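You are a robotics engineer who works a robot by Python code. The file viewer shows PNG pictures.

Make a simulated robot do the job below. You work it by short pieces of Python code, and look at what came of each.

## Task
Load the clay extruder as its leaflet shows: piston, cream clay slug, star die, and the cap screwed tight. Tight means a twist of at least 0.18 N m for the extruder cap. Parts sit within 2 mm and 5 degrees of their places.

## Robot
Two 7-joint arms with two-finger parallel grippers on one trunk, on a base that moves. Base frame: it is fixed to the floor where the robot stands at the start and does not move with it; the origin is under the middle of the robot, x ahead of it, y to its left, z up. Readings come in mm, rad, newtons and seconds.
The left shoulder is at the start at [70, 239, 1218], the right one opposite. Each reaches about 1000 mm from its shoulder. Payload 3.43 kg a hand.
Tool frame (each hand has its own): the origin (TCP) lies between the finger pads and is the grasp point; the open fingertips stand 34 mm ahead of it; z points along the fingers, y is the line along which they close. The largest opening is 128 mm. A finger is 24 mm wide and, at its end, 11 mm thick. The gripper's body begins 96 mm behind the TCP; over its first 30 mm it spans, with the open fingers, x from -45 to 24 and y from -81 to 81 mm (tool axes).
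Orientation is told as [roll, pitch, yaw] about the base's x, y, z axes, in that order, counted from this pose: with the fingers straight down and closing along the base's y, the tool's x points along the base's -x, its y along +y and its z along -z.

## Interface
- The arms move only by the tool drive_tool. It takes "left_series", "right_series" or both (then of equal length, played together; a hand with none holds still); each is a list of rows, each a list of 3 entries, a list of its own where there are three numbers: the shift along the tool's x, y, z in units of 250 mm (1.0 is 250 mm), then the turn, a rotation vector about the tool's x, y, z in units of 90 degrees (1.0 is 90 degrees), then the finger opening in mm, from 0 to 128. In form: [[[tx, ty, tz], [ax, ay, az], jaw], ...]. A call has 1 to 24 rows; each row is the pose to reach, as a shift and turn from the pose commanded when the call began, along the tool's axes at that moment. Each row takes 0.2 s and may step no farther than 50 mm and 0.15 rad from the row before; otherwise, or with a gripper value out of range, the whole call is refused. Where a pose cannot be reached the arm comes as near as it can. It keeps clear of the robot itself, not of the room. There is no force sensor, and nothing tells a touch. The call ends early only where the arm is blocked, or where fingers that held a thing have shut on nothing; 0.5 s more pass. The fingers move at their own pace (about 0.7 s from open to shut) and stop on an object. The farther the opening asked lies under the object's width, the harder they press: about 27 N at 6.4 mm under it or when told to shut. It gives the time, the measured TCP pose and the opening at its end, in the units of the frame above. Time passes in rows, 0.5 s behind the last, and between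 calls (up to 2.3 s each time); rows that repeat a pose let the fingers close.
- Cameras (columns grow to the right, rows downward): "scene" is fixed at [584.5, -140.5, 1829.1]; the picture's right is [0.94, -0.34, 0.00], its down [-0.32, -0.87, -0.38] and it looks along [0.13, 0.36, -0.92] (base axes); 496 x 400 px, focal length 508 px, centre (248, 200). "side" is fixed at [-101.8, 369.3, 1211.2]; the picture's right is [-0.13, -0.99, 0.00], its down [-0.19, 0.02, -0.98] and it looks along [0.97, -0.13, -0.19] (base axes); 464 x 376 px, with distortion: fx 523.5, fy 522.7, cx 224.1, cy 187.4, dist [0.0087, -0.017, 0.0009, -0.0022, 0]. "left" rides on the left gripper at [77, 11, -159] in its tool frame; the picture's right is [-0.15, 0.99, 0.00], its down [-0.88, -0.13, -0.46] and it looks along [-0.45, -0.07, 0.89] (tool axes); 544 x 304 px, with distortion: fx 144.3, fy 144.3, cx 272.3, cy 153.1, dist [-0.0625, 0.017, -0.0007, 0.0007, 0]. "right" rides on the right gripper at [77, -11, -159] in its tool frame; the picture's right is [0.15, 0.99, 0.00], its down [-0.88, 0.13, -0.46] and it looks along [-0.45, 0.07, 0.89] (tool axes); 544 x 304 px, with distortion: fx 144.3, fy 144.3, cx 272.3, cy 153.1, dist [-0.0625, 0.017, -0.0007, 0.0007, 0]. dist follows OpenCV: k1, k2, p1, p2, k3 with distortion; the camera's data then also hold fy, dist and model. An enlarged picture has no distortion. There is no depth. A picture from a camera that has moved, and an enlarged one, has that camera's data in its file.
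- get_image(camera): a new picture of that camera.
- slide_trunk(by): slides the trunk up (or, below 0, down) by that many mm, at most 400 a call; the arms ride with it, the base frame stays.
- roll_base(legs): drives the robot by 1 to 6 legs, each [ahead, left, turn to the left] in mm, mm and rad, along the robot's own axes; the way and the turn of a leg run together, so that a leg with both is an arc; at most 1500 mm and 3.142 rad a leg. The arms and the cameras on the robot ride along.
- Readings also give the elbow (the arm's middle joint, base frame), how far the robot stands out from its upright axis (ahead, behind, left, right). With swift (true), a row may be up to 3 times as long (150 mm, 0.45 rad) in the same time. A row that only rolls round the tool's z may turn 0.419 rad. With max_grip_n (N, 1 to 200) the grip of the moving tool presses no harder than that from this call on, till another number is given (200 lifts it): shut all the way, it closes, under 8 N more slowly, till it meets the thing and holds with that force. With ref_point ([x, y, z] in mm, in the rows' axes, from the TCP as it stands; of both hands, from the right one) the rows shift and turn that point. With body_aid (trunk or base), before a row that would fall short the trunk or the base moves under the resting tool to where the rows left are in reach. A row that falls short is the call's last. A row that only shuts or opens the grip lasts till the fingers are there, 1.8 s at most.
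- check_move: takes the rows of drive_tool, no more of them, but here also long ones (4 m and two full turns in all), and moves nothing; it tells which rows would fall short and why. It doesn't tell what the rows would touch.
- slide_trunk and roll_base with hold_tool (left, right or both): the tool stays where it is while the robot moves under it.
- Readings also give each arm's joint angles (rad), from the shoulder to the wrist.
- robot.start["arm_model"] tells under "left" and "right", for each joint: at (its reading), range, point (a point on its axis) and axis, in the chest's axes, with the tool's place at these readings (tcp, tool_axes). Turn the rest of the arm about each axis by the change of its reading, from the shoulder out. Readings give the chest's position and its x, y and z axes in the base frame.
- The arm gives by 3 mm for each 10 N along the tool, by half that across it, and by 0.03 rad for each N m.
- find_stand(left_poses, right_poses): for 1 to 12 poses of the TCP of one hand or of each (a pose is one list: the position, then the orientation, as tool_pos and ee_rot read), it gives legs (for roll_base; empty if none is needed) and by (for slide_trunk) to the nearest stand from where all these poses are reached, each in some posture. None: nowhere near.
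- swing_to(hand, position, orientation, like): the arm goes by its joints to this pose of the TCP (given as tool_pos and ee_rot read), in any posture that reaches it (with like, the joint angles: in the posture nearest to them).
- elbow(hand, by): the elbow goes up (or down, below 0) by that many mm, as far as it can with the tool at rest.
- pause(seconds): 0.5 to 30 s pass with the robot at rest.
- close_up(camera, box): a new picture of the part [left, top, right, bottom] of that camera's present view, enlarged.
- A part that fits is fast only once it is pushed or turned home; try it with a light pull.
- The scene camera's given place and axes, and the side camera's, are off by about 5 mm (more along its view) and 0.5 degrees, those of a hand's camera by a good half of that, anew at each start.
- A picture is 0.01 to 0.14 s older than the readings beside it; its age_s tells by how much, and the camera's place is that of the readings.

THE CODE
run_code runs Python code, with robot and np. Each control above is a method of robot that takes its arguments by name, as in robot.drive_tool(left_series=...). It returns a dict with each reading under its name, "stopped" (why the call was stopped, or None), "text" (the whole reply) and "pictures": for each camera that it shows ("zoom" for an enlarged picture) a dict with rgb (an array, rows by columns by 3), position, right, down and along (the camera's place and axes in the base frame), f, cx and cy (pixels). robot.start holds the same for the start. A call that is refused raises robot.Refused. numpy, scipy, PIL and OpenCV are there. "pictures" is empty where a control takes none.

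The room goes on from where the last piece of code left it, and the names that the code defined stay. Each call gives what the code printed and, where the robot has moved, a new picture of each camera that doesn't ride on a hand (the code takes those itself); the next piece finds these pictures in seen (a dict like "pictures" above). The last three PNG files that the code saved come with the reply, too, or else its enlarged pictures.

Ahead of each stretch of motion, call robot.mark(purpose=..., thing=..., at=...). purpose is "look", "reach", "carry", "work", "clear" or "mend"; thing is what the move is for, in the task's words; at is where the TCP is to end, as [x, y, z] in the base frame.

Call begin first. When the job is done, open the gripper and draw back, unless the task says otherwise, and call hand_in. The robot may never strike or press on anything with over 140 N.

Request:
begin()

```text
The code runs in /workdir/runs/start0.
clock: 0.0
left_tool_pos: [470.8, 368.4, 1227.4]
left_ee_rot: [-0.003, 0.002, -0.001]
left_opening: 128.1
left_joint angles: [-0.274, 2.313, 0.497, 1.967, 2.272, -1.41, 0.63]
left_elbow: [178.1, 545.1, 1501.4]
right_tool_pos: [578.7, -98.9, 1206.2]
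right_ee_rot: [-0.001, 0.001, 0.0]
right_opening: 128.2
right_joint angles: [1.995, 0.463, -1.571, 1.656, -1.176, 1.721, -1.916]
right_elbow: [435.2, -402.1, 1378.9]
trunk travel left (down, up): [-698.0, 242.0]
robot x, y, heading: [-3.5, 2.7, -0.002]
stands out: [628.0, 299.0, 635.0, 468.0]
chest position: [4.8, 1.1, 1216.1]
chest axes: [[1.0, 0.0, -0.0036], [0.0, 1.0, -0.0009], [0.0036, 0.0009, 1.0]]
at 0 s; pictures: scene, side
```

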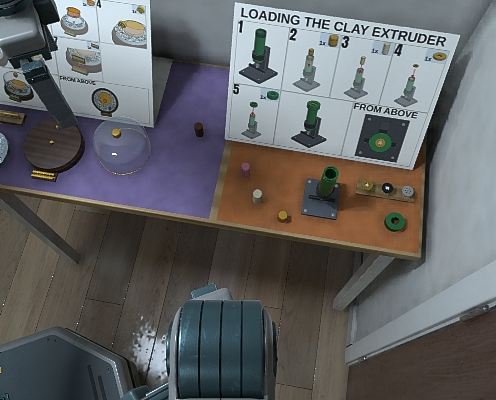

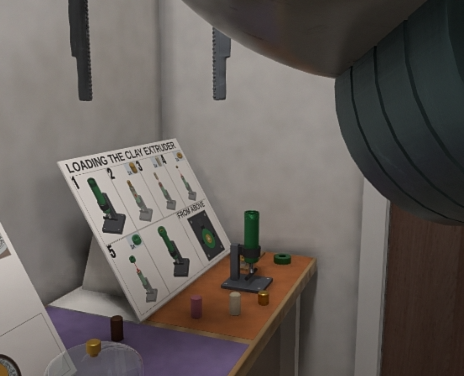

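```python
from PIL import Image
import cv2
def save(p,name,scale=1):
    im=Image.fromarray(np.asarray(p['rgb']).astype(np.uint8))
    if scale!=1: im=im.resize((int(im.width*scale),int(im.height*scale)),Image.LANCZOS)
    im.save(name)
def zoom(cam,box,name=None,scale=1):
    r=robot.close_up(camera=cam,box=box)
    p=r['pictures']['zoom']
    if name: save(p,name,scale)
    return p
print({k:v for k,v in robot.start.items() if k!='pictures'})
z1=zoom('scene',[225,0,465,175],'a.png')
z2=zoom('scene',[300,150,430,250],'b.png')
z3=zoom('side',[180,200,320,330],'c.png')
for z in (z1,z2,z3): print({k:(v if k!='rgb' else v.shape) for k,v in z.items()})
```

```text
{'stopped': None, 'text': 'clock: 0.0\nleft_tool_pos: [470.8, 368.4, 1227.4]\nleft_ee_rot: [-0.003, 0.002, -0.001]\nleft_opening: 128.1\nleft_joint angles: [-0.274, 2.313, 0.497, 1.967, 2.272, -1.41, 0.63]\nleft_elbow: [178.1, 545.1, 1501.4]\nright_tool_pos: [578.7, -98.9, 1206.2]\nright_ee_rot: [-0.001, 0.001, 0.0]\nright_opening: 128.2\nright_joint angles: [1.995, 0.463, -1.571, 1.656, -1.176, 1.721, -1.916]\nright_elbow: [435.2, -402.1, 1378.9]\ntrunk travel left (down, up): [-698.0, 242.0]\nrobot x, y, heading: [-3.5, 2.7, -0.002]\nstands out: [628.0, 299.0, 635.0, 468.0]\nchest position: [4.8, 1.1, 1216.1]\nchest axes: [[1.0, 0.0, -0.0036], [0.0, 1.0, -0.0009], [0.0036, 0.0009, 1.0]]', 'clock': 0.0, 'left_tool_pos': [470.8, 368.4, 1227.4], 'left_ee_rot': [-0.003, 0.002, -0.001], 'left_opening': 128.1, 'left_joint angles': [-0.274, 2.313, 0.497, 1.967, 2.272, -1.41, 0.63], 'left_elbow': [178.1, 545.1, 1501.4], 'right_tool_pos': [578.7, -98.9, 1206.2], 'right_ee_rot': [-0.001, 0.001, 0.0], 'right_opening': 128.2, 'right_joint angles': [1.995, 0.463, -1.571, 1.656, -1.176, 1.721, -1.916], 'right_elbow': [435.2,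 -402.1, 1378.9], 'trunk travel left (down, up)': [-698.0, 242.0], 'robot x, y, heading': [-3.5, 2.7, -0.002], 'stands out': [628.0, 299.0, 635.0, 468.0], 'chest position': [4.8, 1.1, 1216.1], 'chest axes': [[1.0, 0.0, -0.0036], [0.0, 1.0, -0.0009], [0.0036, 0.0009, 1.0]], 'arm_model': {'left': {'at': [-0.27454, 2.31239, 0.49777, 1.96629, 2.27259, -1.4104, 0.63006], 'range': [[-1.15192, 2.96706], [-0.40143, 2.56563], [-2.56563, 2.56563], [0.03491, 2.51327], [-2.86234, 2.86234], [-2.00713, 2.00713], [-3.00197, 3.00197]], 'point': [[65.6, 162.2, 0.7], [65.6, 238.4, 0.8], [88.9, 333.1, 84.5], [173.8, 543.5, 283.3], [277.1, 499.0, 287.5], [459.9, 365.9, 252.0], [460.2, 365.9, 197.0]], 'axis': [[0.0, -1.0, -0.0009], [0.9635, 0.0002, -0.2677], [-0.1808, -0.7369, -0.6514], [0.2866, 0.5941, -0.7516], [-0.7986, 0.5816, 0.1552], [-0.5892, -0.8079, -0.0044], [-0.0063, -0.0009, 1.0]], 'slides': [False, False, False, False, False, False, False], 'tcp': [461.3, 366.1, 16.0], 'tool_axes': [[-1.0, 0.0, -0.0063], [0.0, 1.0, 0.0009], [0.0063, 0.0009, -1.0]]}, 'right': {'at': [1.99404, 0.46269, -1.57132, 1.65719, -1.17653, 1.72089, -1.91724], 'range': [[-1.15192, 2.96706], [-0.40143, 2.56563], [-2.56563, 2.56563], [0.03491, 2.51327], [-2.86234, 2.86234], [-2.00713, 2.00713], [-3.00197, 3.00197]], 'point': [[65.6, -164.4, 0.5], [65.6, -240.5, 0.4], [170.3, -297.9, 47.9], [427.8, -402.7, 165.0], [491.5, -314.5, 193.9], [568.2, -101.7, 228.9], [568.5, -101.7, 173.9]], 'axis': [[0.0, -1.0, -0.0009], [0.414, 0.0008, -0.9103], [0.8146, -0.4467, 0.3701], [-0.4138, -0.0003, 0.9104], [0.3348, 0.9299, 0.1525], [-0.9406, 0.3396, -0.0055], [0.0062, 0.001, -1.0]], 'slides': [False, False, False, False, False, False, False], 'tcp': [569.6, -101.5, -7.1], 'tool_axes': [[-1.0, 0.0001, -0.0062], [0.0001, 1.0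, 0.001], [0.0062, 0.001, -1.0]]}}}
{'position': array([ 584.5, -140.5, 1829.1]), 'right': array([ 0.9401, -0.3408,  0.    ]), 'down': array([-0.3152, -0.8694, -0.3805]), 'along': array([ 0.1297,  0.3577, -0.9248]), 'f': 1048.9, 'cx': 47.5, 'cy': 413.3, 'age_s': 0.085, 'rgb': (400, 496, 3)}
{'position': array([ 584.5, -140.5, 1829.1]), 'right': array([ 0.9401, -0.3408,  0.    ]), 'down': array([-0.3152, -0.8694, -0.3805]), 'along': array([ 0.1297,  0.3577, -0.9248]), 'f': 1936.4, 'cx': -198.4, 'cy': 200.0, 'age_s': 0.085, 'rgb': (400, 496, 3)}
{'position': array([-101.8,  369.3, 1211.2]), 'right': array([-0.1318, -0.9913,  0.    ]), 'down': array([-0.1871,  0.0249, -0.982 ]), 'along': array([ 0.9735, -0.1294, -0.1887]), 'f': 1529.4, 'cx': 156.1, 'cy': -36.9, 'age_s': 0.079, 'rgb': (380, 464, 3)}
at 0 s; pictures: a.png, b.png, c.png
```

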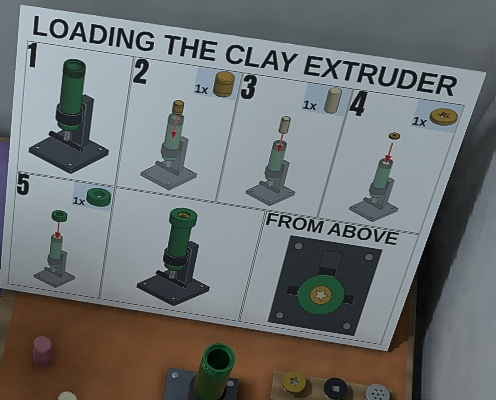

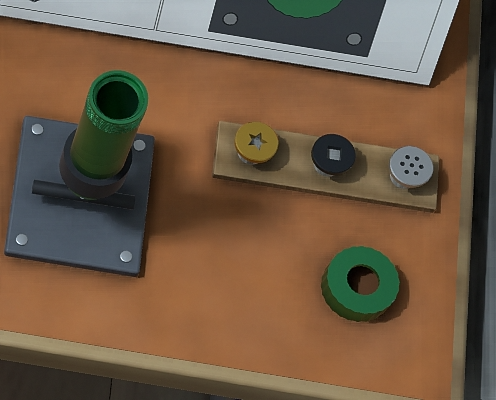

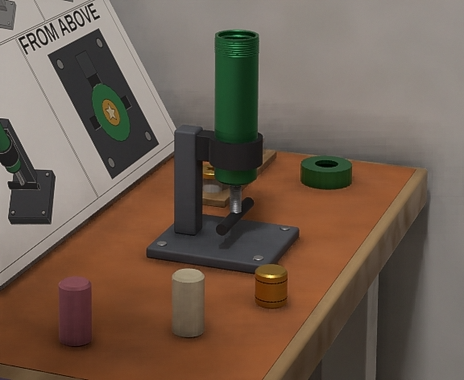

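```python
z1=zoom('scene',[280,20,345,100],'a.png',2)
z2=zoom('scene',[335,25,445,115],'b.png',2)
z3=zoom('scene',[340,95,425,175],'c.png',2)
```

```text
at 0 s; pictures: a.png, b.png, c.png
```

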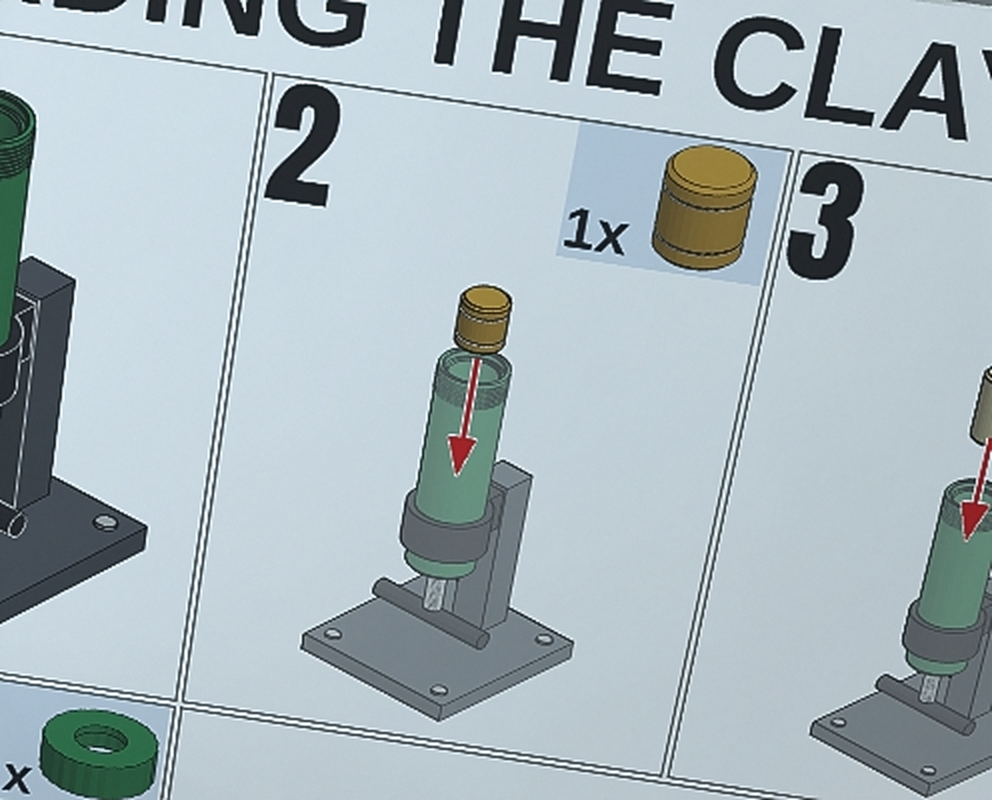

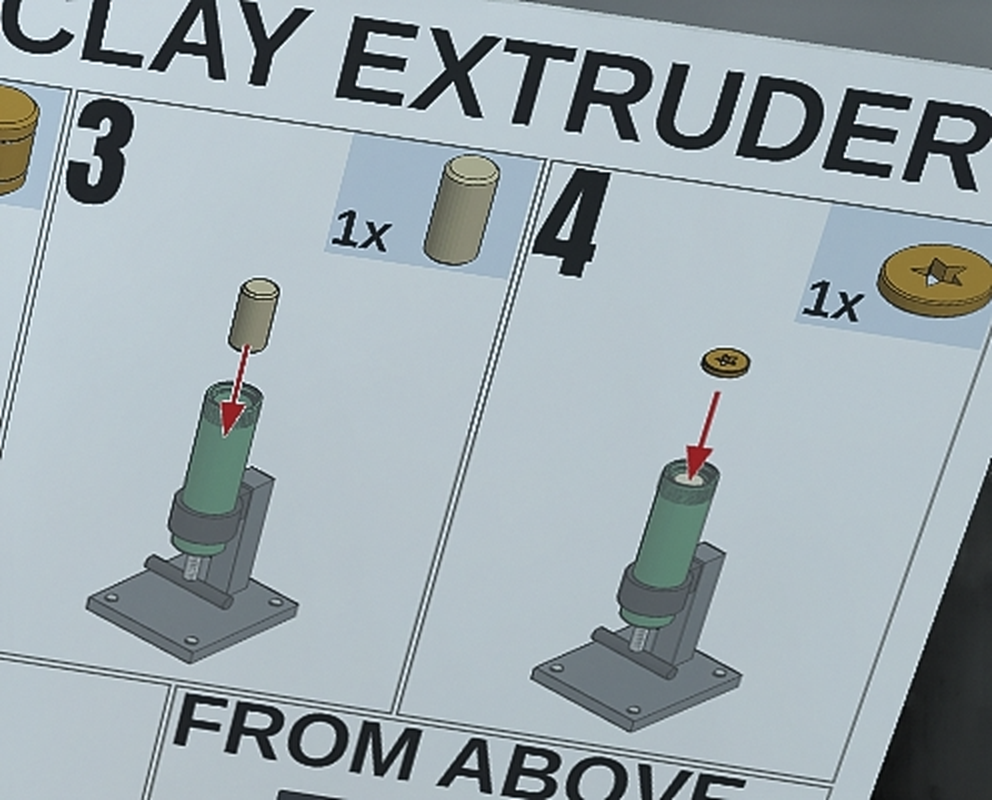

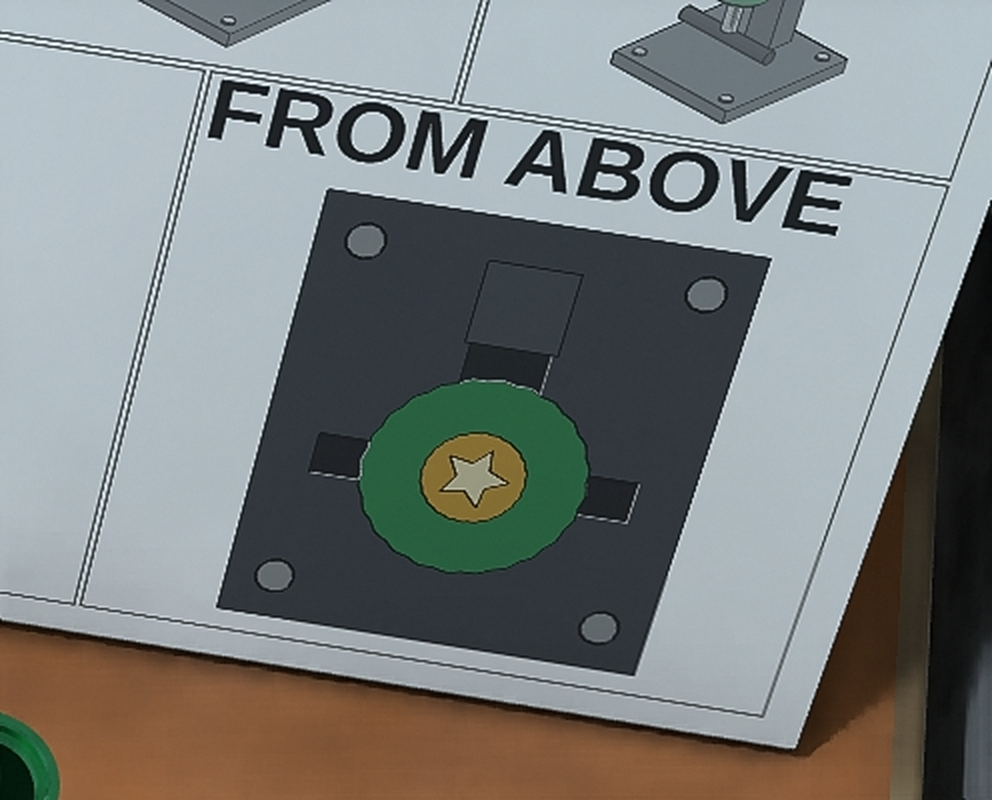

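```python
s1=zoom('scene',[225,155,305,230],'a.png',2)
s2=zoom('scene',[290,155,370,225],'b.png',2)
s3=zoom('scene',[345,170,425,240],'c.png',2)
for z in (s1,s2,s3): print({k:(v if k!='rgb' else v.shape) for k,v in z.items()})
```

```text
{'position': array([ 584.5, -140.5, 1829.1]), 'right': array([ 0.9401, -0.3408,  0.    ]), 'down': array([-0.3152, -0.8694, -0.3805]), 'along': array([ 0.1297,  0.3577, -0.9248]), 'f': 2706.8, 'cx': 157.3, 'cy': 240.0, 'age_s': 0.085, 'rgb': (400, 496, 3)}
{'position': array([ 584.5, -140.5, 1829.1]), 'right': array([ 0.9401, -0.3408,  0.    ]), 'down': array([-0.3152, -0.8694, -0.3805]), 'along': array([ 0.1297,  0.3577, -0.9248]), 'f': 2900.2, 'cx': -220.6, 'cy': 257.1, 'age_s': 0.085, 'rgb': (400, 496, 3)}
{'position': array([ 584.5, -140.5, 1829.1]), 'right': array([ 0.9401, -0.3408,  0.    ]), 'down': array([-0.3152, -0.8694, -0.3805]), 'along': array([ 0.1297,  0.3577, -0.9248]), 'f': 2900.2, 'cx': -534.9, 'cy': 171.4, 'age_s': 0.085, 'rgb': (400, 496, 3)}
at 0 s; pictures: a.png, b.png, c.png
```

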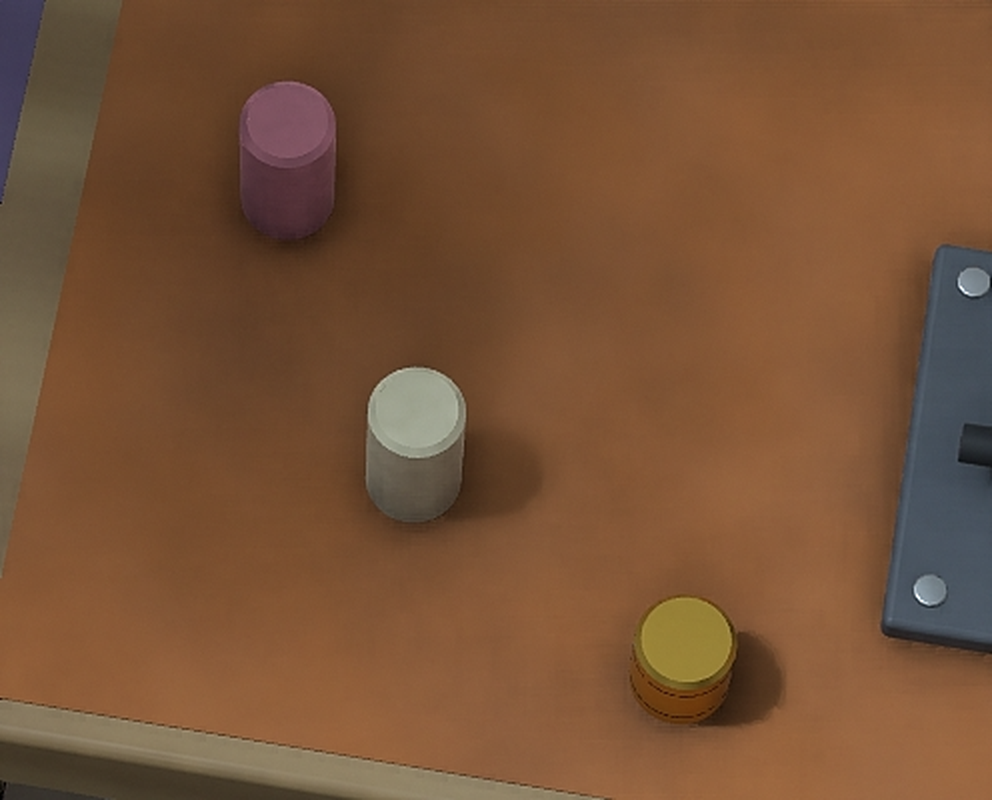

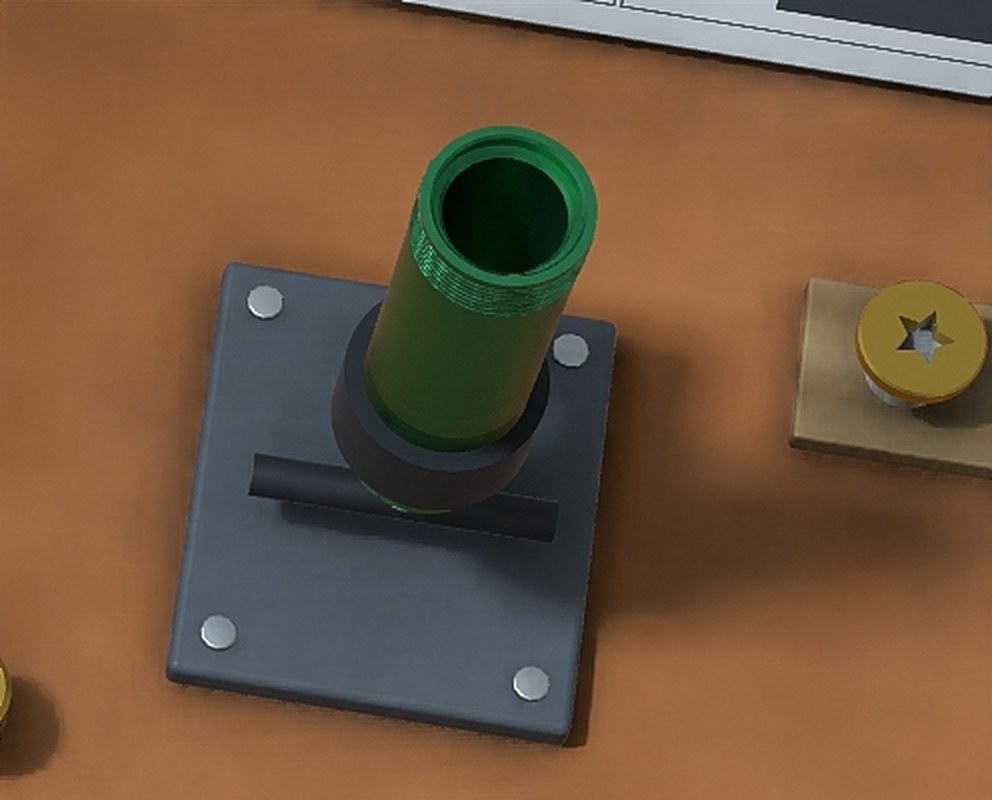

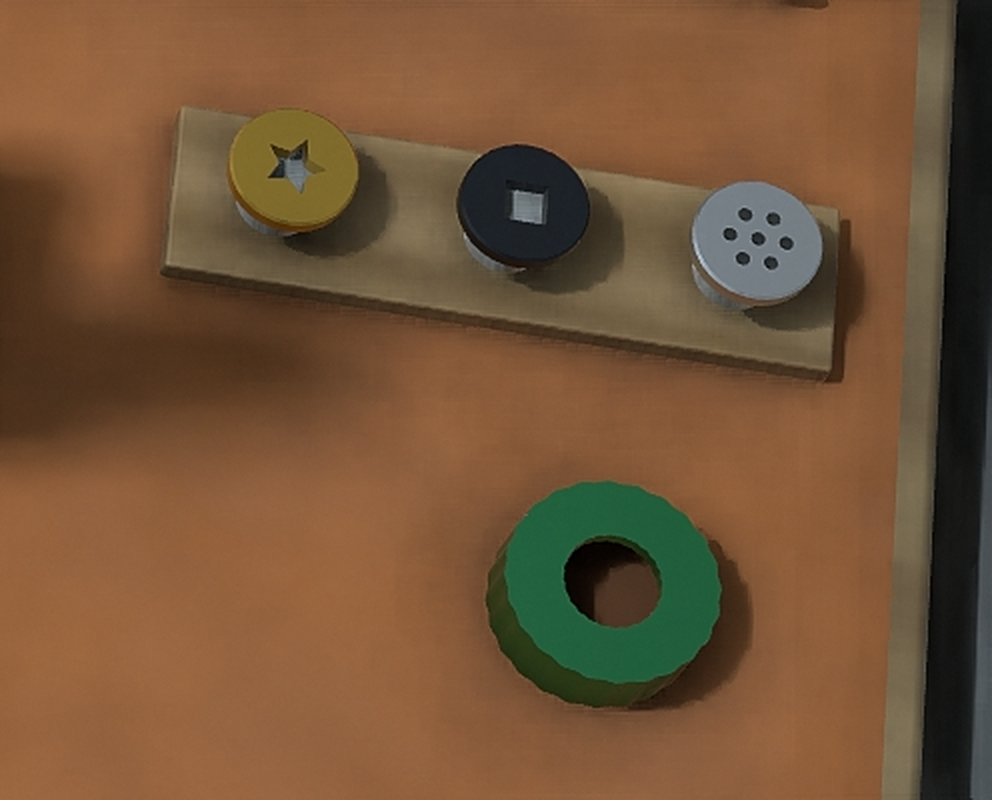

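```python
d1=zoom('side',[210,265,290,325],'a.png',2)
d2=zoom('side',[215,203,295,273],'b.png',2)
d3=zoom('side',[220,235,300,300],'c.png',2)
for z in (d1,d2,d3): print({k:(v if k!='rgb' else v.shape) for k,v in z.items()})
```

```text
{'position': array([-101.8,  369.3, 1211.2]), 'right': array([-0.1318, -0.9913,  0.    ]), 'down': array([-0.1871,  0.0249, -0.982 ]), 'along': array([ 0.9735, -0.1294, -0.1887]), 'f': 3032.4, 'cx': 81.6, 'cy': -433.7, 'age_s': 0.079, 'rgb': (380, 464, 3)}
{'position': array([-101.8,  369.3, 1211.2]), 'right': array([-0.1318, -0.9913,  0.    ]), 'down': array([-0.1871,  0.0249, -0.982 ]), 'along': array([ 0.9735, -0.1294, -0.1887]), 'f': 2839.0, 'cx': 64.1, 'cy': -84.8, 'age_s': 0.079, 'rgb': (380, 464, 3)}
{'position': array([-101.8,  369.3, 1211.2]), 'right': array([-0.1318, -0.9913,  0.    ]), 'down': array([-0.1871,  0.0249, -0.982 ]), 'along': array([ 0.9735, -0.1294, -0.1887]), 'f': 3032.4, 'cx': 23.7, 'cy': -274.5, 'age_s': 0.079, 'rgb': (380, 464, 3)}
at 0 s; pictures: a.png, b.png, c.png
```

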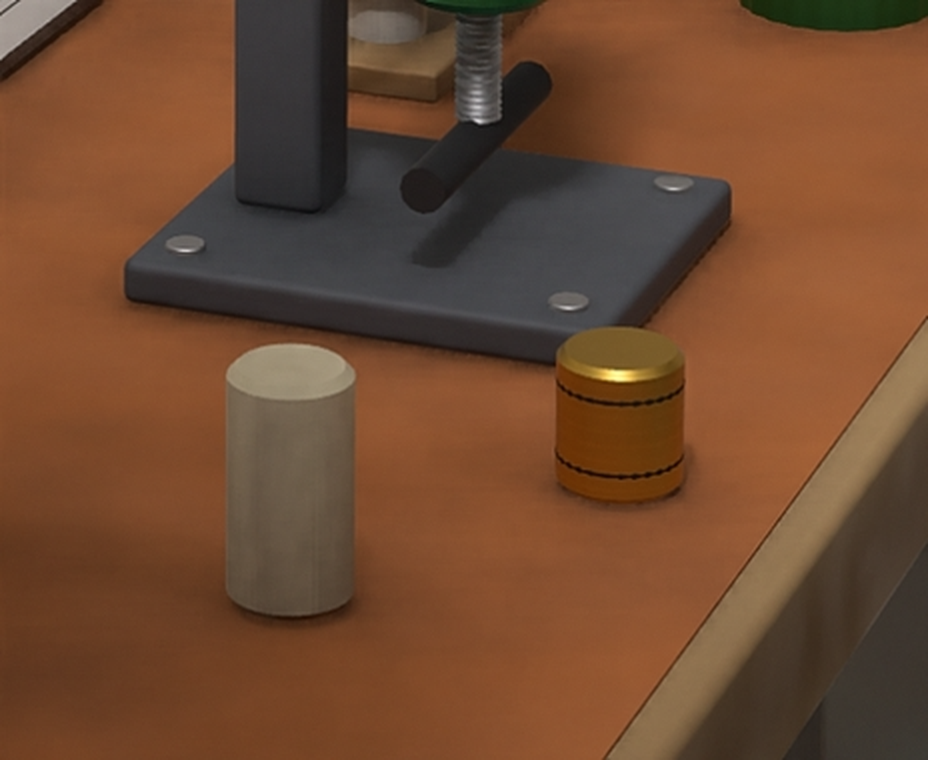

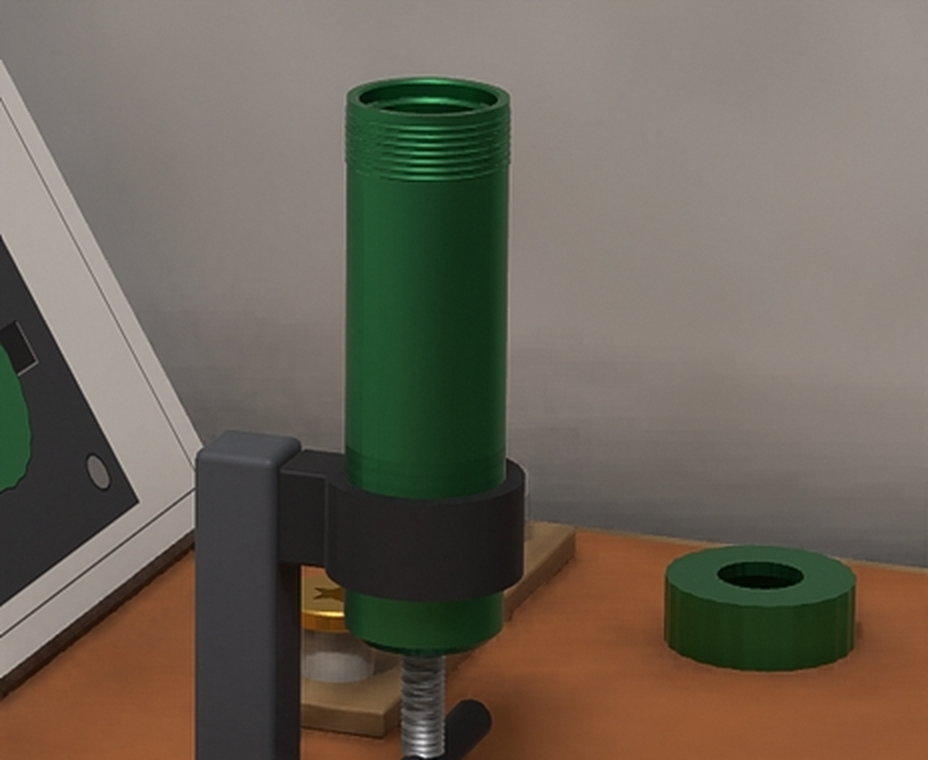

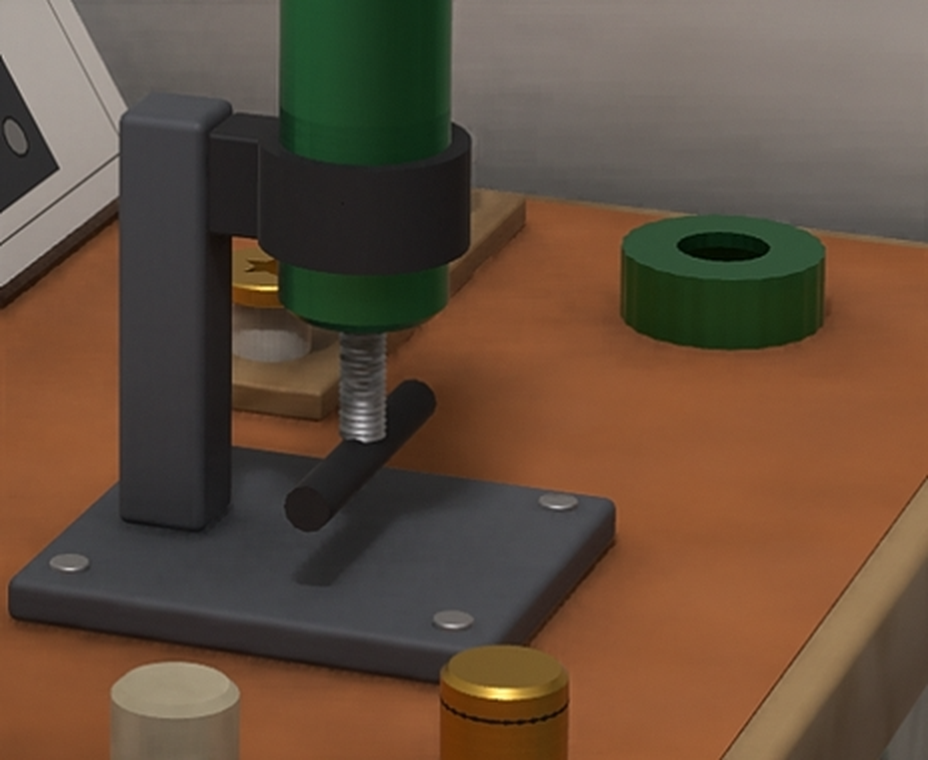

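```python
def ray(p,u,v,s=2):
    u=u/s; v=v/s
    d=np.array(p['along'])+np.array(p['right'])*(u-p['cx'])/p['f']+np.array(p['down'])*(v-p['cy'])/p.get('fy',p['f'])
    return np.array(p['position'],float), d/np.linalg.norm(d)
def tri(rs):
    A=np.zeros((3,3));b=np.zeros(3)
    for o,d in rs:
        M=np.eye(3)-np.outer(d,d);A+=M;b+=M@o
    x=np.linalg.solve(A,b)
    return x,[np.linalg.norm(np.cross(x-o,d)) for o,d in rs]
def onz(r,z):
    o,d=r; return o+d*(z-o[2])/d[2]
def proj(p,X,s=1):
    d=np.asarray(X,float)-np.array(p['position'])
    z=d@np.array(p['along'])
    return np.stack([(p['cx']+p['f']*(d@np.array(p['right']))/z)*s,(p['cy']+p.get('fy',p['f'])*(d@np.array(p['down']))/z)*s],-1)
np.set_printoptions(precision=2,suppress=True,linewidth=150)
P={'piston':[ray(s1,686,640),ray(d1,621,350)],
'slug':[ray(s1,417,408),ray(d1,291,367)],
'barrel':[ray(s2,508,205),ray(d2,428,99)],
'cap':[ray(s3,613,582),ray(d3,723,246)],
'r1':[ray(s2,265,301),ray(d1,185,243)],
'r2':[ray(s2,218,632),ray(d1,568,300)],
'r3':[ray(s2,531,683),ray(d1,673,182)],
'die':[ray(s3,294,165),ray(d3,270,266)],
}
for k,v in P.items():
    x,e=tri(v);print(k,x,np.round(e,1), [round(float((x-v[i][0])@np.array([s1,d1][i]['along'])),1) for i in range(2)])
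```

```text
piston [777.97 181.85 845.6 ] [1.9 1.9] [1049.9, 949.7]
slug [743.54 239.6  860.09] [2.1 2.1] [1052.7, 906.0]
barrel [868.04 187.59 973.67] [1.2 1.2] [945.2, 1012.5]
cap [993.71  93.02 839.53] [1.1 1.1] [1051.8, 1172.4]
r1 [863.56 238.66 833.07] [1.5 1.5] [1092.9, 1028.0]
r2 [829.56 179.59 833.24] [1.7 1.7] [1067.3, 1002.5]
r3 [879.66 150.83 833.51] [1.5 1.5] [1063.2, 1055.0]
die [971.62 185.55 846.96] [1.1 1.1] [1075.1, 1137.5]
at 0 s; pictures: none, as the robot has not moved
```

```python
S0=robot.start['pictures']['scene']; D0=robot.start['pictures']['side']
for n,(u,v,z) in {'edgeL':(0,190,824),'edgeR':(420,258,824),'backR':(427,143,824),'leafBL':(225,140,824),'leafBR':(413,169,824),'leg':(340,308,0),'leg2':(75,262,0),'wall1':(346,365,0),'wall2':(352,260,0),'door':(496,310,0),'door2':(346,400,0),'base1':(133,365,300),'base2':(62,327,300),'base3':(0,345,300)}.items():
    print(n,onz(ray(S0,u,v,1),z))
print('leafTL',tri([ray(S0,235,2,1),ray(D0,57,162,1)]))
print('leafTR',tri([ray(S0,460,35,1),ray(D0,175,139,1)]))
L=robot.get_image(camera='left')['pictures']['left'];R=robot.get_image(camera='right')['pictures']['right']
save(L,'a.png',2);save(R,'b.png',2)
z=zoom('side',[50,0,250,130],'c.png',2)
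print({k:(v if k!='rgb' else v.shape) for k,v in L.items()})
```

```text
edgeL [230.05 452.69 824.  ]
edgeR [1012.47    7.77  824.  ]
backR [1150.46  241.39  824.  ]
leafBL [726.57 403.2  824.  ]
leafBR [1091.31  193.96  824.  ]
leg [1008.32   61.19    0.  ]
leg2 [152.74 551.87   0.  ]
wall1 [ 948.67 -124.4     0.  ]
wall2 [1122.2   208.57    0.  ]
door [1530.18 -135.56    0.  ]
door2 [ 902.79 -226.84    0.  ]
base1 [313.53  81.55 300.  ]
base2 [144.18 256.82 300.  ]
base3 [-36.53 267.61 300.  ]
leafTL (array([ 802.98,  533.62, 1086.93]), [np.float64(0.3273317053042497), np.float64(0.3273317053043174)])
leafTR (array([1162.73,  320.39, 1087.9 ]), [np.float64(0.10618108375625168), np.float64(0.1061810837559399)])
{'position': array([ 395. ,  379.4, 1388.5]), 'right': array([ 0.15,  0.99, -0.  ]), 'down': array([ 0.88, -0.13,  0.45]), 'along': array([ 0.45, -0.07, -0.89]), 'f': 144.3, 'cx': 272.3, 'cy': 153.1, 'fy': 144.3, 'dist': array([-0.06,  0.02, -0.  ,  0.  ,  0.  ]), 'model': 'radial', 'age_s': 0.1, 'rgb': (304, 544, 3)}
at 0 s; pictures: a.png, b.png, c.png
```

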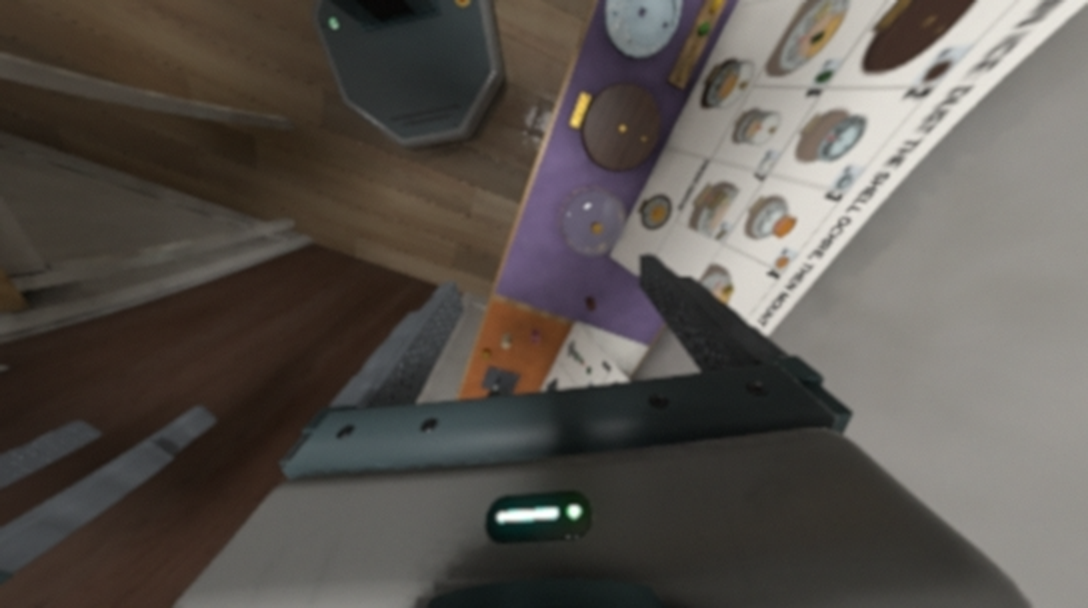

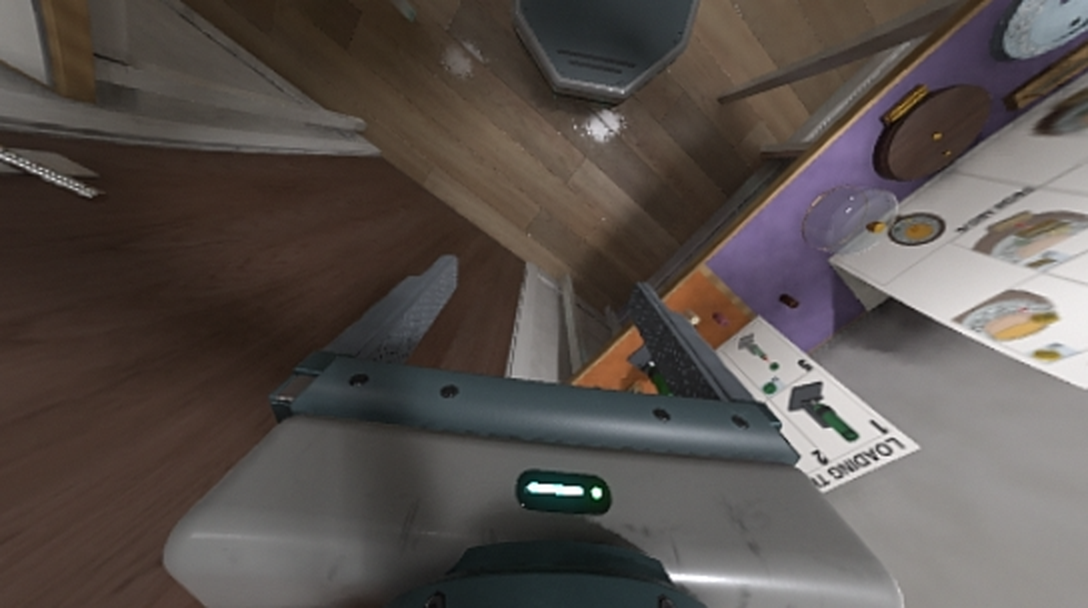

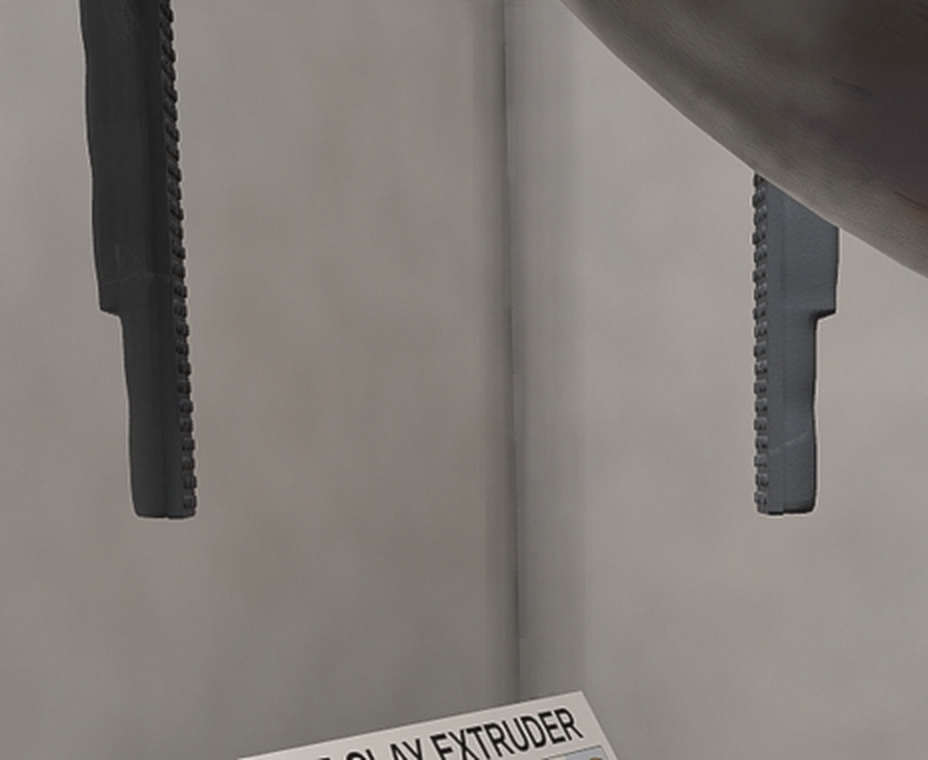

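```python
U=np.array([0.868,-0.496,0]);V=np.array([0.496,0.868,0])
def uv(x): return np.array([x@U,x@V,x[2]])
def rayd(p,u,v,s=2):
    K=np.array([[p['f'],0,p['cx']],[0,p.get('fy',p['f']),p['cy']],[0,0,1]])
    n=cv2.undistortPointsIter(np.array([[[u/s,v/s]]],float),K,np.array(p['dist'],float),None,None,(3,100,1e-9))[0,0]
    d=np.array(p['along'])+np.array(p['right'])*n[0]+np.array(p['down'])*n[1]
    return np.array(p['position'],float), d/np.linalg.norm(d)
for n,(u,v) in {'doorA':(385,155),'doorB':(528,262),'frameA':(365,125),'frameB':(570,275),'wallfar':(185,0),'legX':(412,18),'leg':(720,100),'backwall':(765,150)}.items():
    print(n,uv(onz(rayd(R,u,v),0)))
print('corner ray side',[uv(rayd(D0,161,100,1)[0]+t*rayd(D0,161,100,1)[1]) for t in (1300,1330,1360)])
print(robot.find_stand(left_poses=[[778,182,868,0,0,-0.2],[744,240,880,0,0,-0.2],[868,188,1040,0,0,-0.2],[972,186,876,0,0,-0.5],[994,93,860,0,0,-0.52]]))
z=zoom('left',[200,100,320,200],'a.png',2)
z=zoom('scene',[380,100,496,330],'b.png',2)
z=zoom('side',[280,150,464,376],'c.png',2)
```

```text
doorA [ 890.98 -409.16    0.  ]
doorB [898.79 366.16   0.  ]
frameA [ 837.69 -526.5     0.  ]
frameB [823.01 573.34   0.  ]
wallfar [  872.52 -1170.49     0.  ]
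legX [ 412.44 -526.98    0.  ]
leg [-124.15  561.86    0.  ]
backwall [-136.84  861.66    0.  ]
corner ray side [array([ 865.42,  898.88, 1179.93]), array([ 891.66,  913.39, 1179.21]), array([ 917.89,  927.9 , 1178.49])]
{'stopped': None, 'text': 'legs: [[375.0, 0.0, 0.0]]\nby: 0.0', 'legs': [[375.0, 0.0, 0.0]], 'by': 0.0, 'pictures': {}}
at 0 s; pictures: scene, side, a.png, b.png, c.png
```

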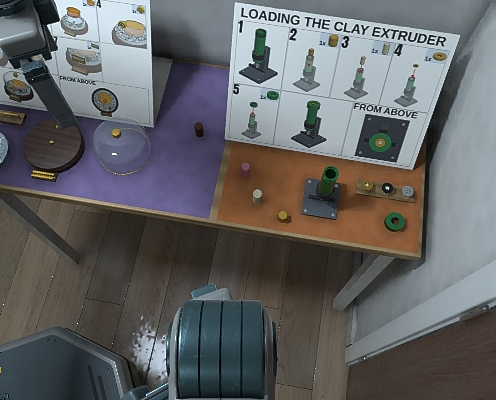

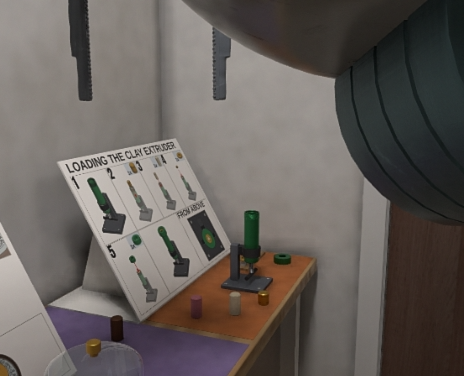

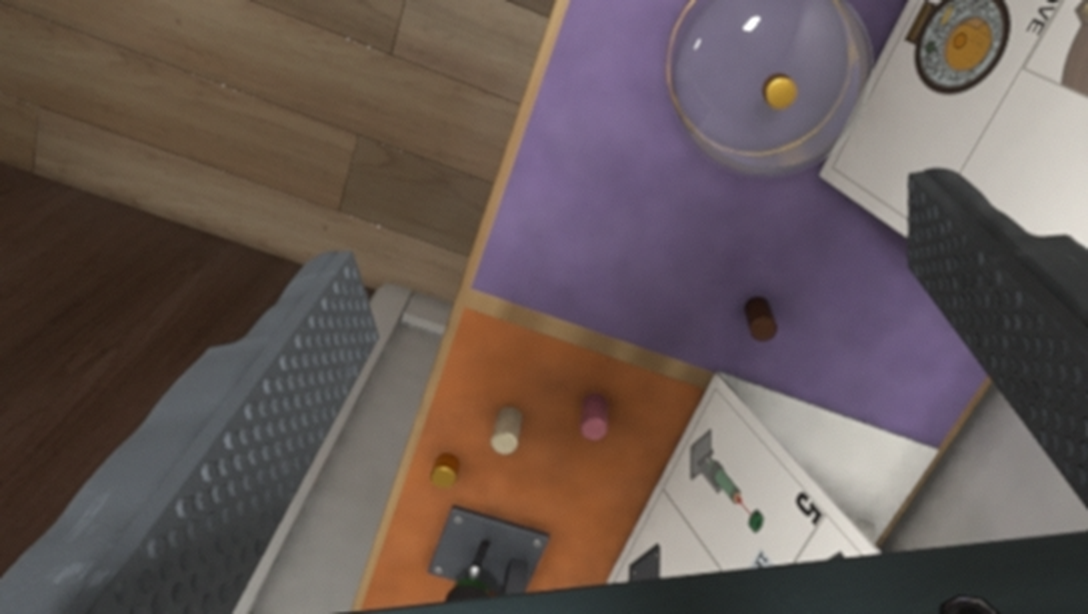

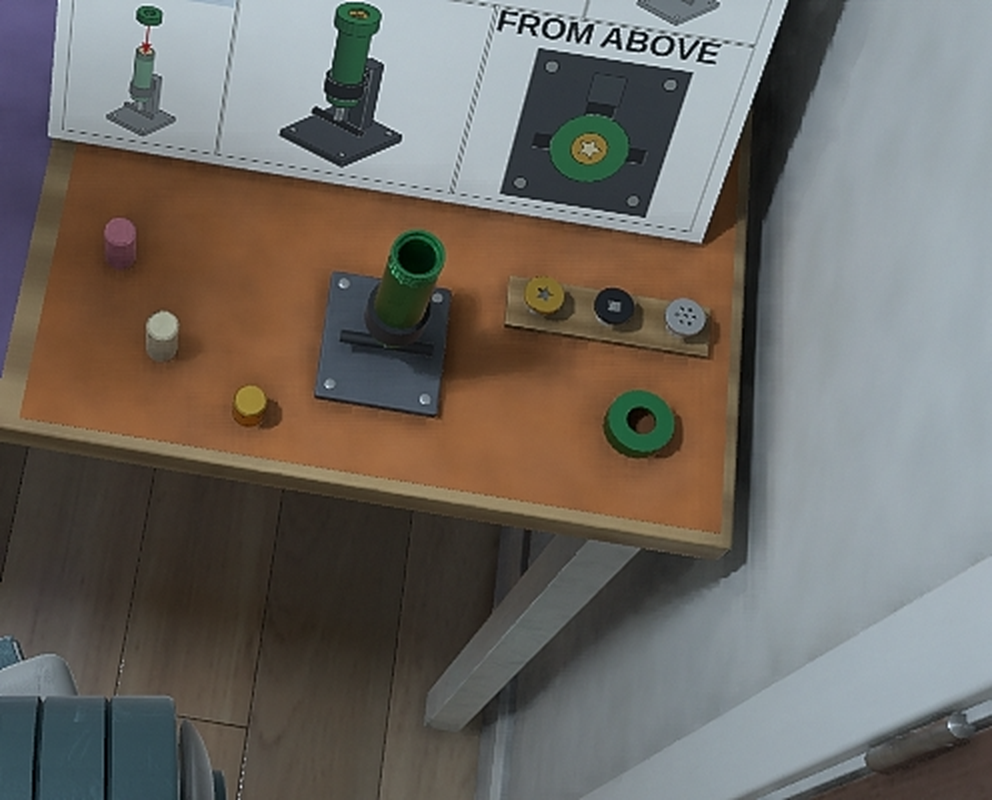

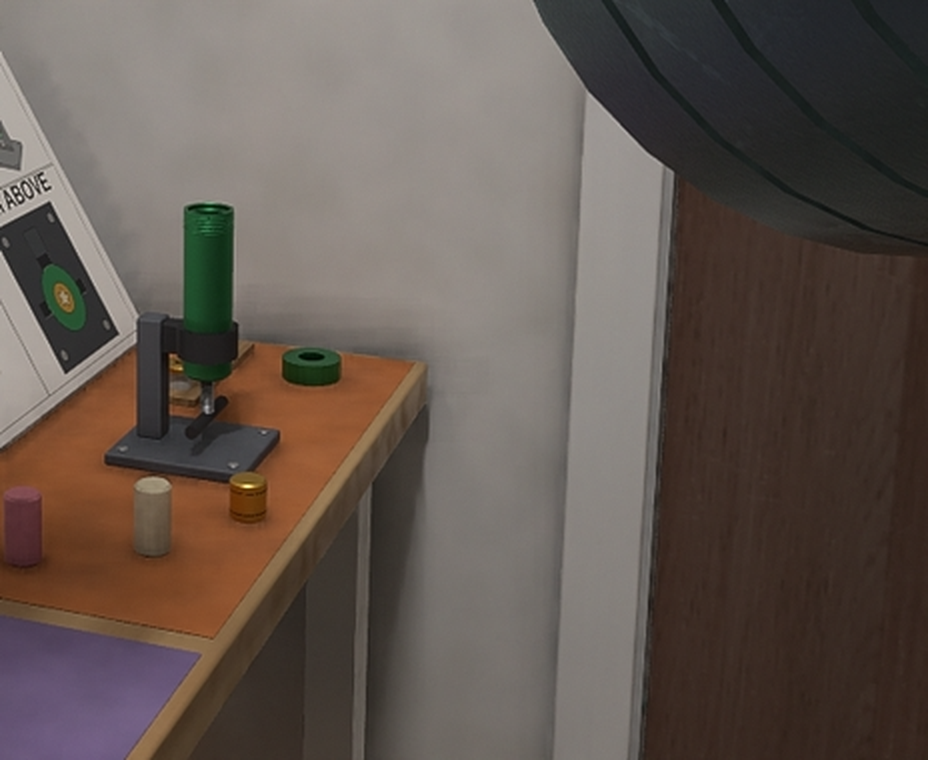

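```python
from scipy.spatial.transform import Rotation as Rot
from scipy.optimize import least_squares
AM=robot.start['arm_model']
def fk(q,hand='left'):
    m=AM[hand];Rm=np.eye(3);t=np.zeros(3);pts=[]
    for i in range(7):
        p=np.array(m['point'][i]);a=np.array(m['axis'][i]);a=a/np.linalg.norm(a)
        pts.append(Rm@p+t)
        Ri=Rot.from_rotvec(a*(q[i]-m['at'][i])).as_matrix()
        t=t+Rm@(p-Ri@p);Rm=Rm@Ri
    return Rm@np.array(m['tcp'])+t, Rm@np.array(m['tool_axes']).T, pts
R0=np.diag([-1.,1,-1])
def Rof(rpy): return Rot.from_euler('xyz',rpy).as_matrix()@R0
def rpyof(Rm): return Rot.from_matrix(Rm@R0.T).as_euler('xyz')
q0=np.array(AM['left']['at'])
for e in (0.035,0.3,0.6,0.9,1.2,1.5,2,2.5):
    q=q0.copy();q[3]=e;_,_,pts=fk(q);print(e,np.linalg.norm(pts[5]-pts[1]))
rng=np.array(AM['left']['range'])
def ik(p,Rm,qs,base):
    Rb=Rot.from_euler('z',base[2]).as_matrix();c=np.array([base[0],base[1],base[3]])+Rb@np.array([8,0,0])
    pc=Rb.T@(np.array(p)-c);Rc=Rb.T@Rm
    def f(q):
        a,b,_=fk(q);return np.r_[a-pc,300*Rot.from_matrix(b@Rc.T).as_rotvec(),2*(q-qs)]
    r=least_squares(f,np.clip(qs,rng[:,0]+.01,rng[:,1]-.01),bounds=(rng[:,0],rng[:,1]))
    return r.x,np.linalg.norm(r.fun[:6]),Rb@fk(r.x)[2][3]+c
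for base in ([154,27,-0.52,1216],[220,50,-0.6,1216],[260,30,-0.7,1216]):
    q=q0;print(base,uv(np.array([base[0],base[1],0])))
    Rb=Rot.from_euler('z',base[2]).as_matrix()
    for n,pp in (('rh',[628,-20,0]),('rh2',[628,-180,0]),('rel',[435,-468,0]),('lh',[471,368,0]),('lel',[178,635,0]),('lsh',[70,239,0])): print('  ',n,uv(Rb@np.array(pp)+[base[0],base[1],0])[:2],end='')
    print()
    for p in [[778,182,868,0,0,-0.2],[744,240,880,0,0,-0.2],[868,188,1040,0,0,-0.2],[972,186,876,0,0,-0.5],[994,93,860,0,0,-0.52]]:
        q,e,el=ik(p[:3],Rof(p[3:]),q,base);print(q,round(e,2),uv(el))
```

```text
0.035 766.0440835208716
0.3 766.3166273155326
0.6 750.6552857888757
0.9 718.3994180690685
1.2 670.3111876395026
1.5 607.5415759848721
2 474.67208654617104
2.5 315.52351621752854
[154, 27, -0.52, 1216] [120.28  99.82   0.  ]
   rh [748.09  79.29]   rh2 [747.95 -80.67]   rel [ 554.76 -368.42]   lh [591.46 467.31]   lel [298.77 734.49]   lsh [190.46 338.69]
[-0.92  2.09  0.32  2.06  1.56 -0.85  1.13] 0.04 [ 388.08  705.32 1326.38]
[-0.64  1.91  0.09  2.17  1.48 -0.95  1.08] 0.02 [ 307.72  740.45 1315.25]
[-0.64  2.12  0.4   1.79  1.96 -1.2   0.74] 0.03 [ 358.09  696.42 1387.71]
[-1.15  2.31  0.4   1.33  2.18 -0.88  0.12] 0.06 [ 478.73  645.38 1311.93]
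[-1.15  2.57  0.22  1.31  2.49 -0.72  0.05] 25.87 [ 538.48  565.04 1336.75]
[220, 50, -0.6, 1216] [166.16 152.52   0.  ]
   rh [790.32  81.88]   rh2 [777.4  -77.55]   rel [ 561.83 -348.94]   lh [665.2  481.19]   lel [394.8 770.9]   lsh [255.21 385.02]
[-0.86  1.9   0.32  2.3   1.34 -1.01  1.39] 0.05 [ 421.87  774.82 1289.33]
[-0.41  1.97 -0.28  2.41  1.27 -0.83  1.38] 0.04 [ 381.62  773.63 1349.86]
[-0.34  2.09  0.11  2.06  1.91 -1.13  0.93] 0.03 [ 388.98  745.54 1409.01]
[-0.97  2.15  0.31  1.67  1.91 -0.84  0.43] 0.03 [ 503.08  719.27 1328.57]
[-1.15  2.34  0.44  1.52  2.02 -0.82  0.45] 0.01 [ 574.31  658.11 1316.13]
[260, 30, -0.7, 1216] [210.8 155.    0. ]
   rh [824.79  22.41]   rh2 [ 796.02 -134.94]   rel [ 554.43 -383.46]   lh [740.16 432.2 ]   lel [500.03 747.46]   lsh [322.62 377.45]
[-0.23  1.85 -0.44  2.46  1.19 -0.95  1.48] 0.08 [ 452.11  775.94 1310.75]
[-0.07  2.03 -0.83  2.51  1.08 -0.68  1.48] 7.54 [ 429.9   757.56 1385.02]
[ 0.13  2.1  -0.39  2.23  1.88 -1.09  0.95] 0.03 [ 396.9   746.   1423.57]
[ 0.31  1.46 -0.5   1.87  1.41 -1.43  0.55] 0.04 [ 448.75  784.56 1164.88]
[ 0.59  1.16 -0.6   1.76  1.25 -1.66  0.58] 0.01 [ 519.34  733.51 1077.24]
at 0 s; pictures: none, as the robot has not moved
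```

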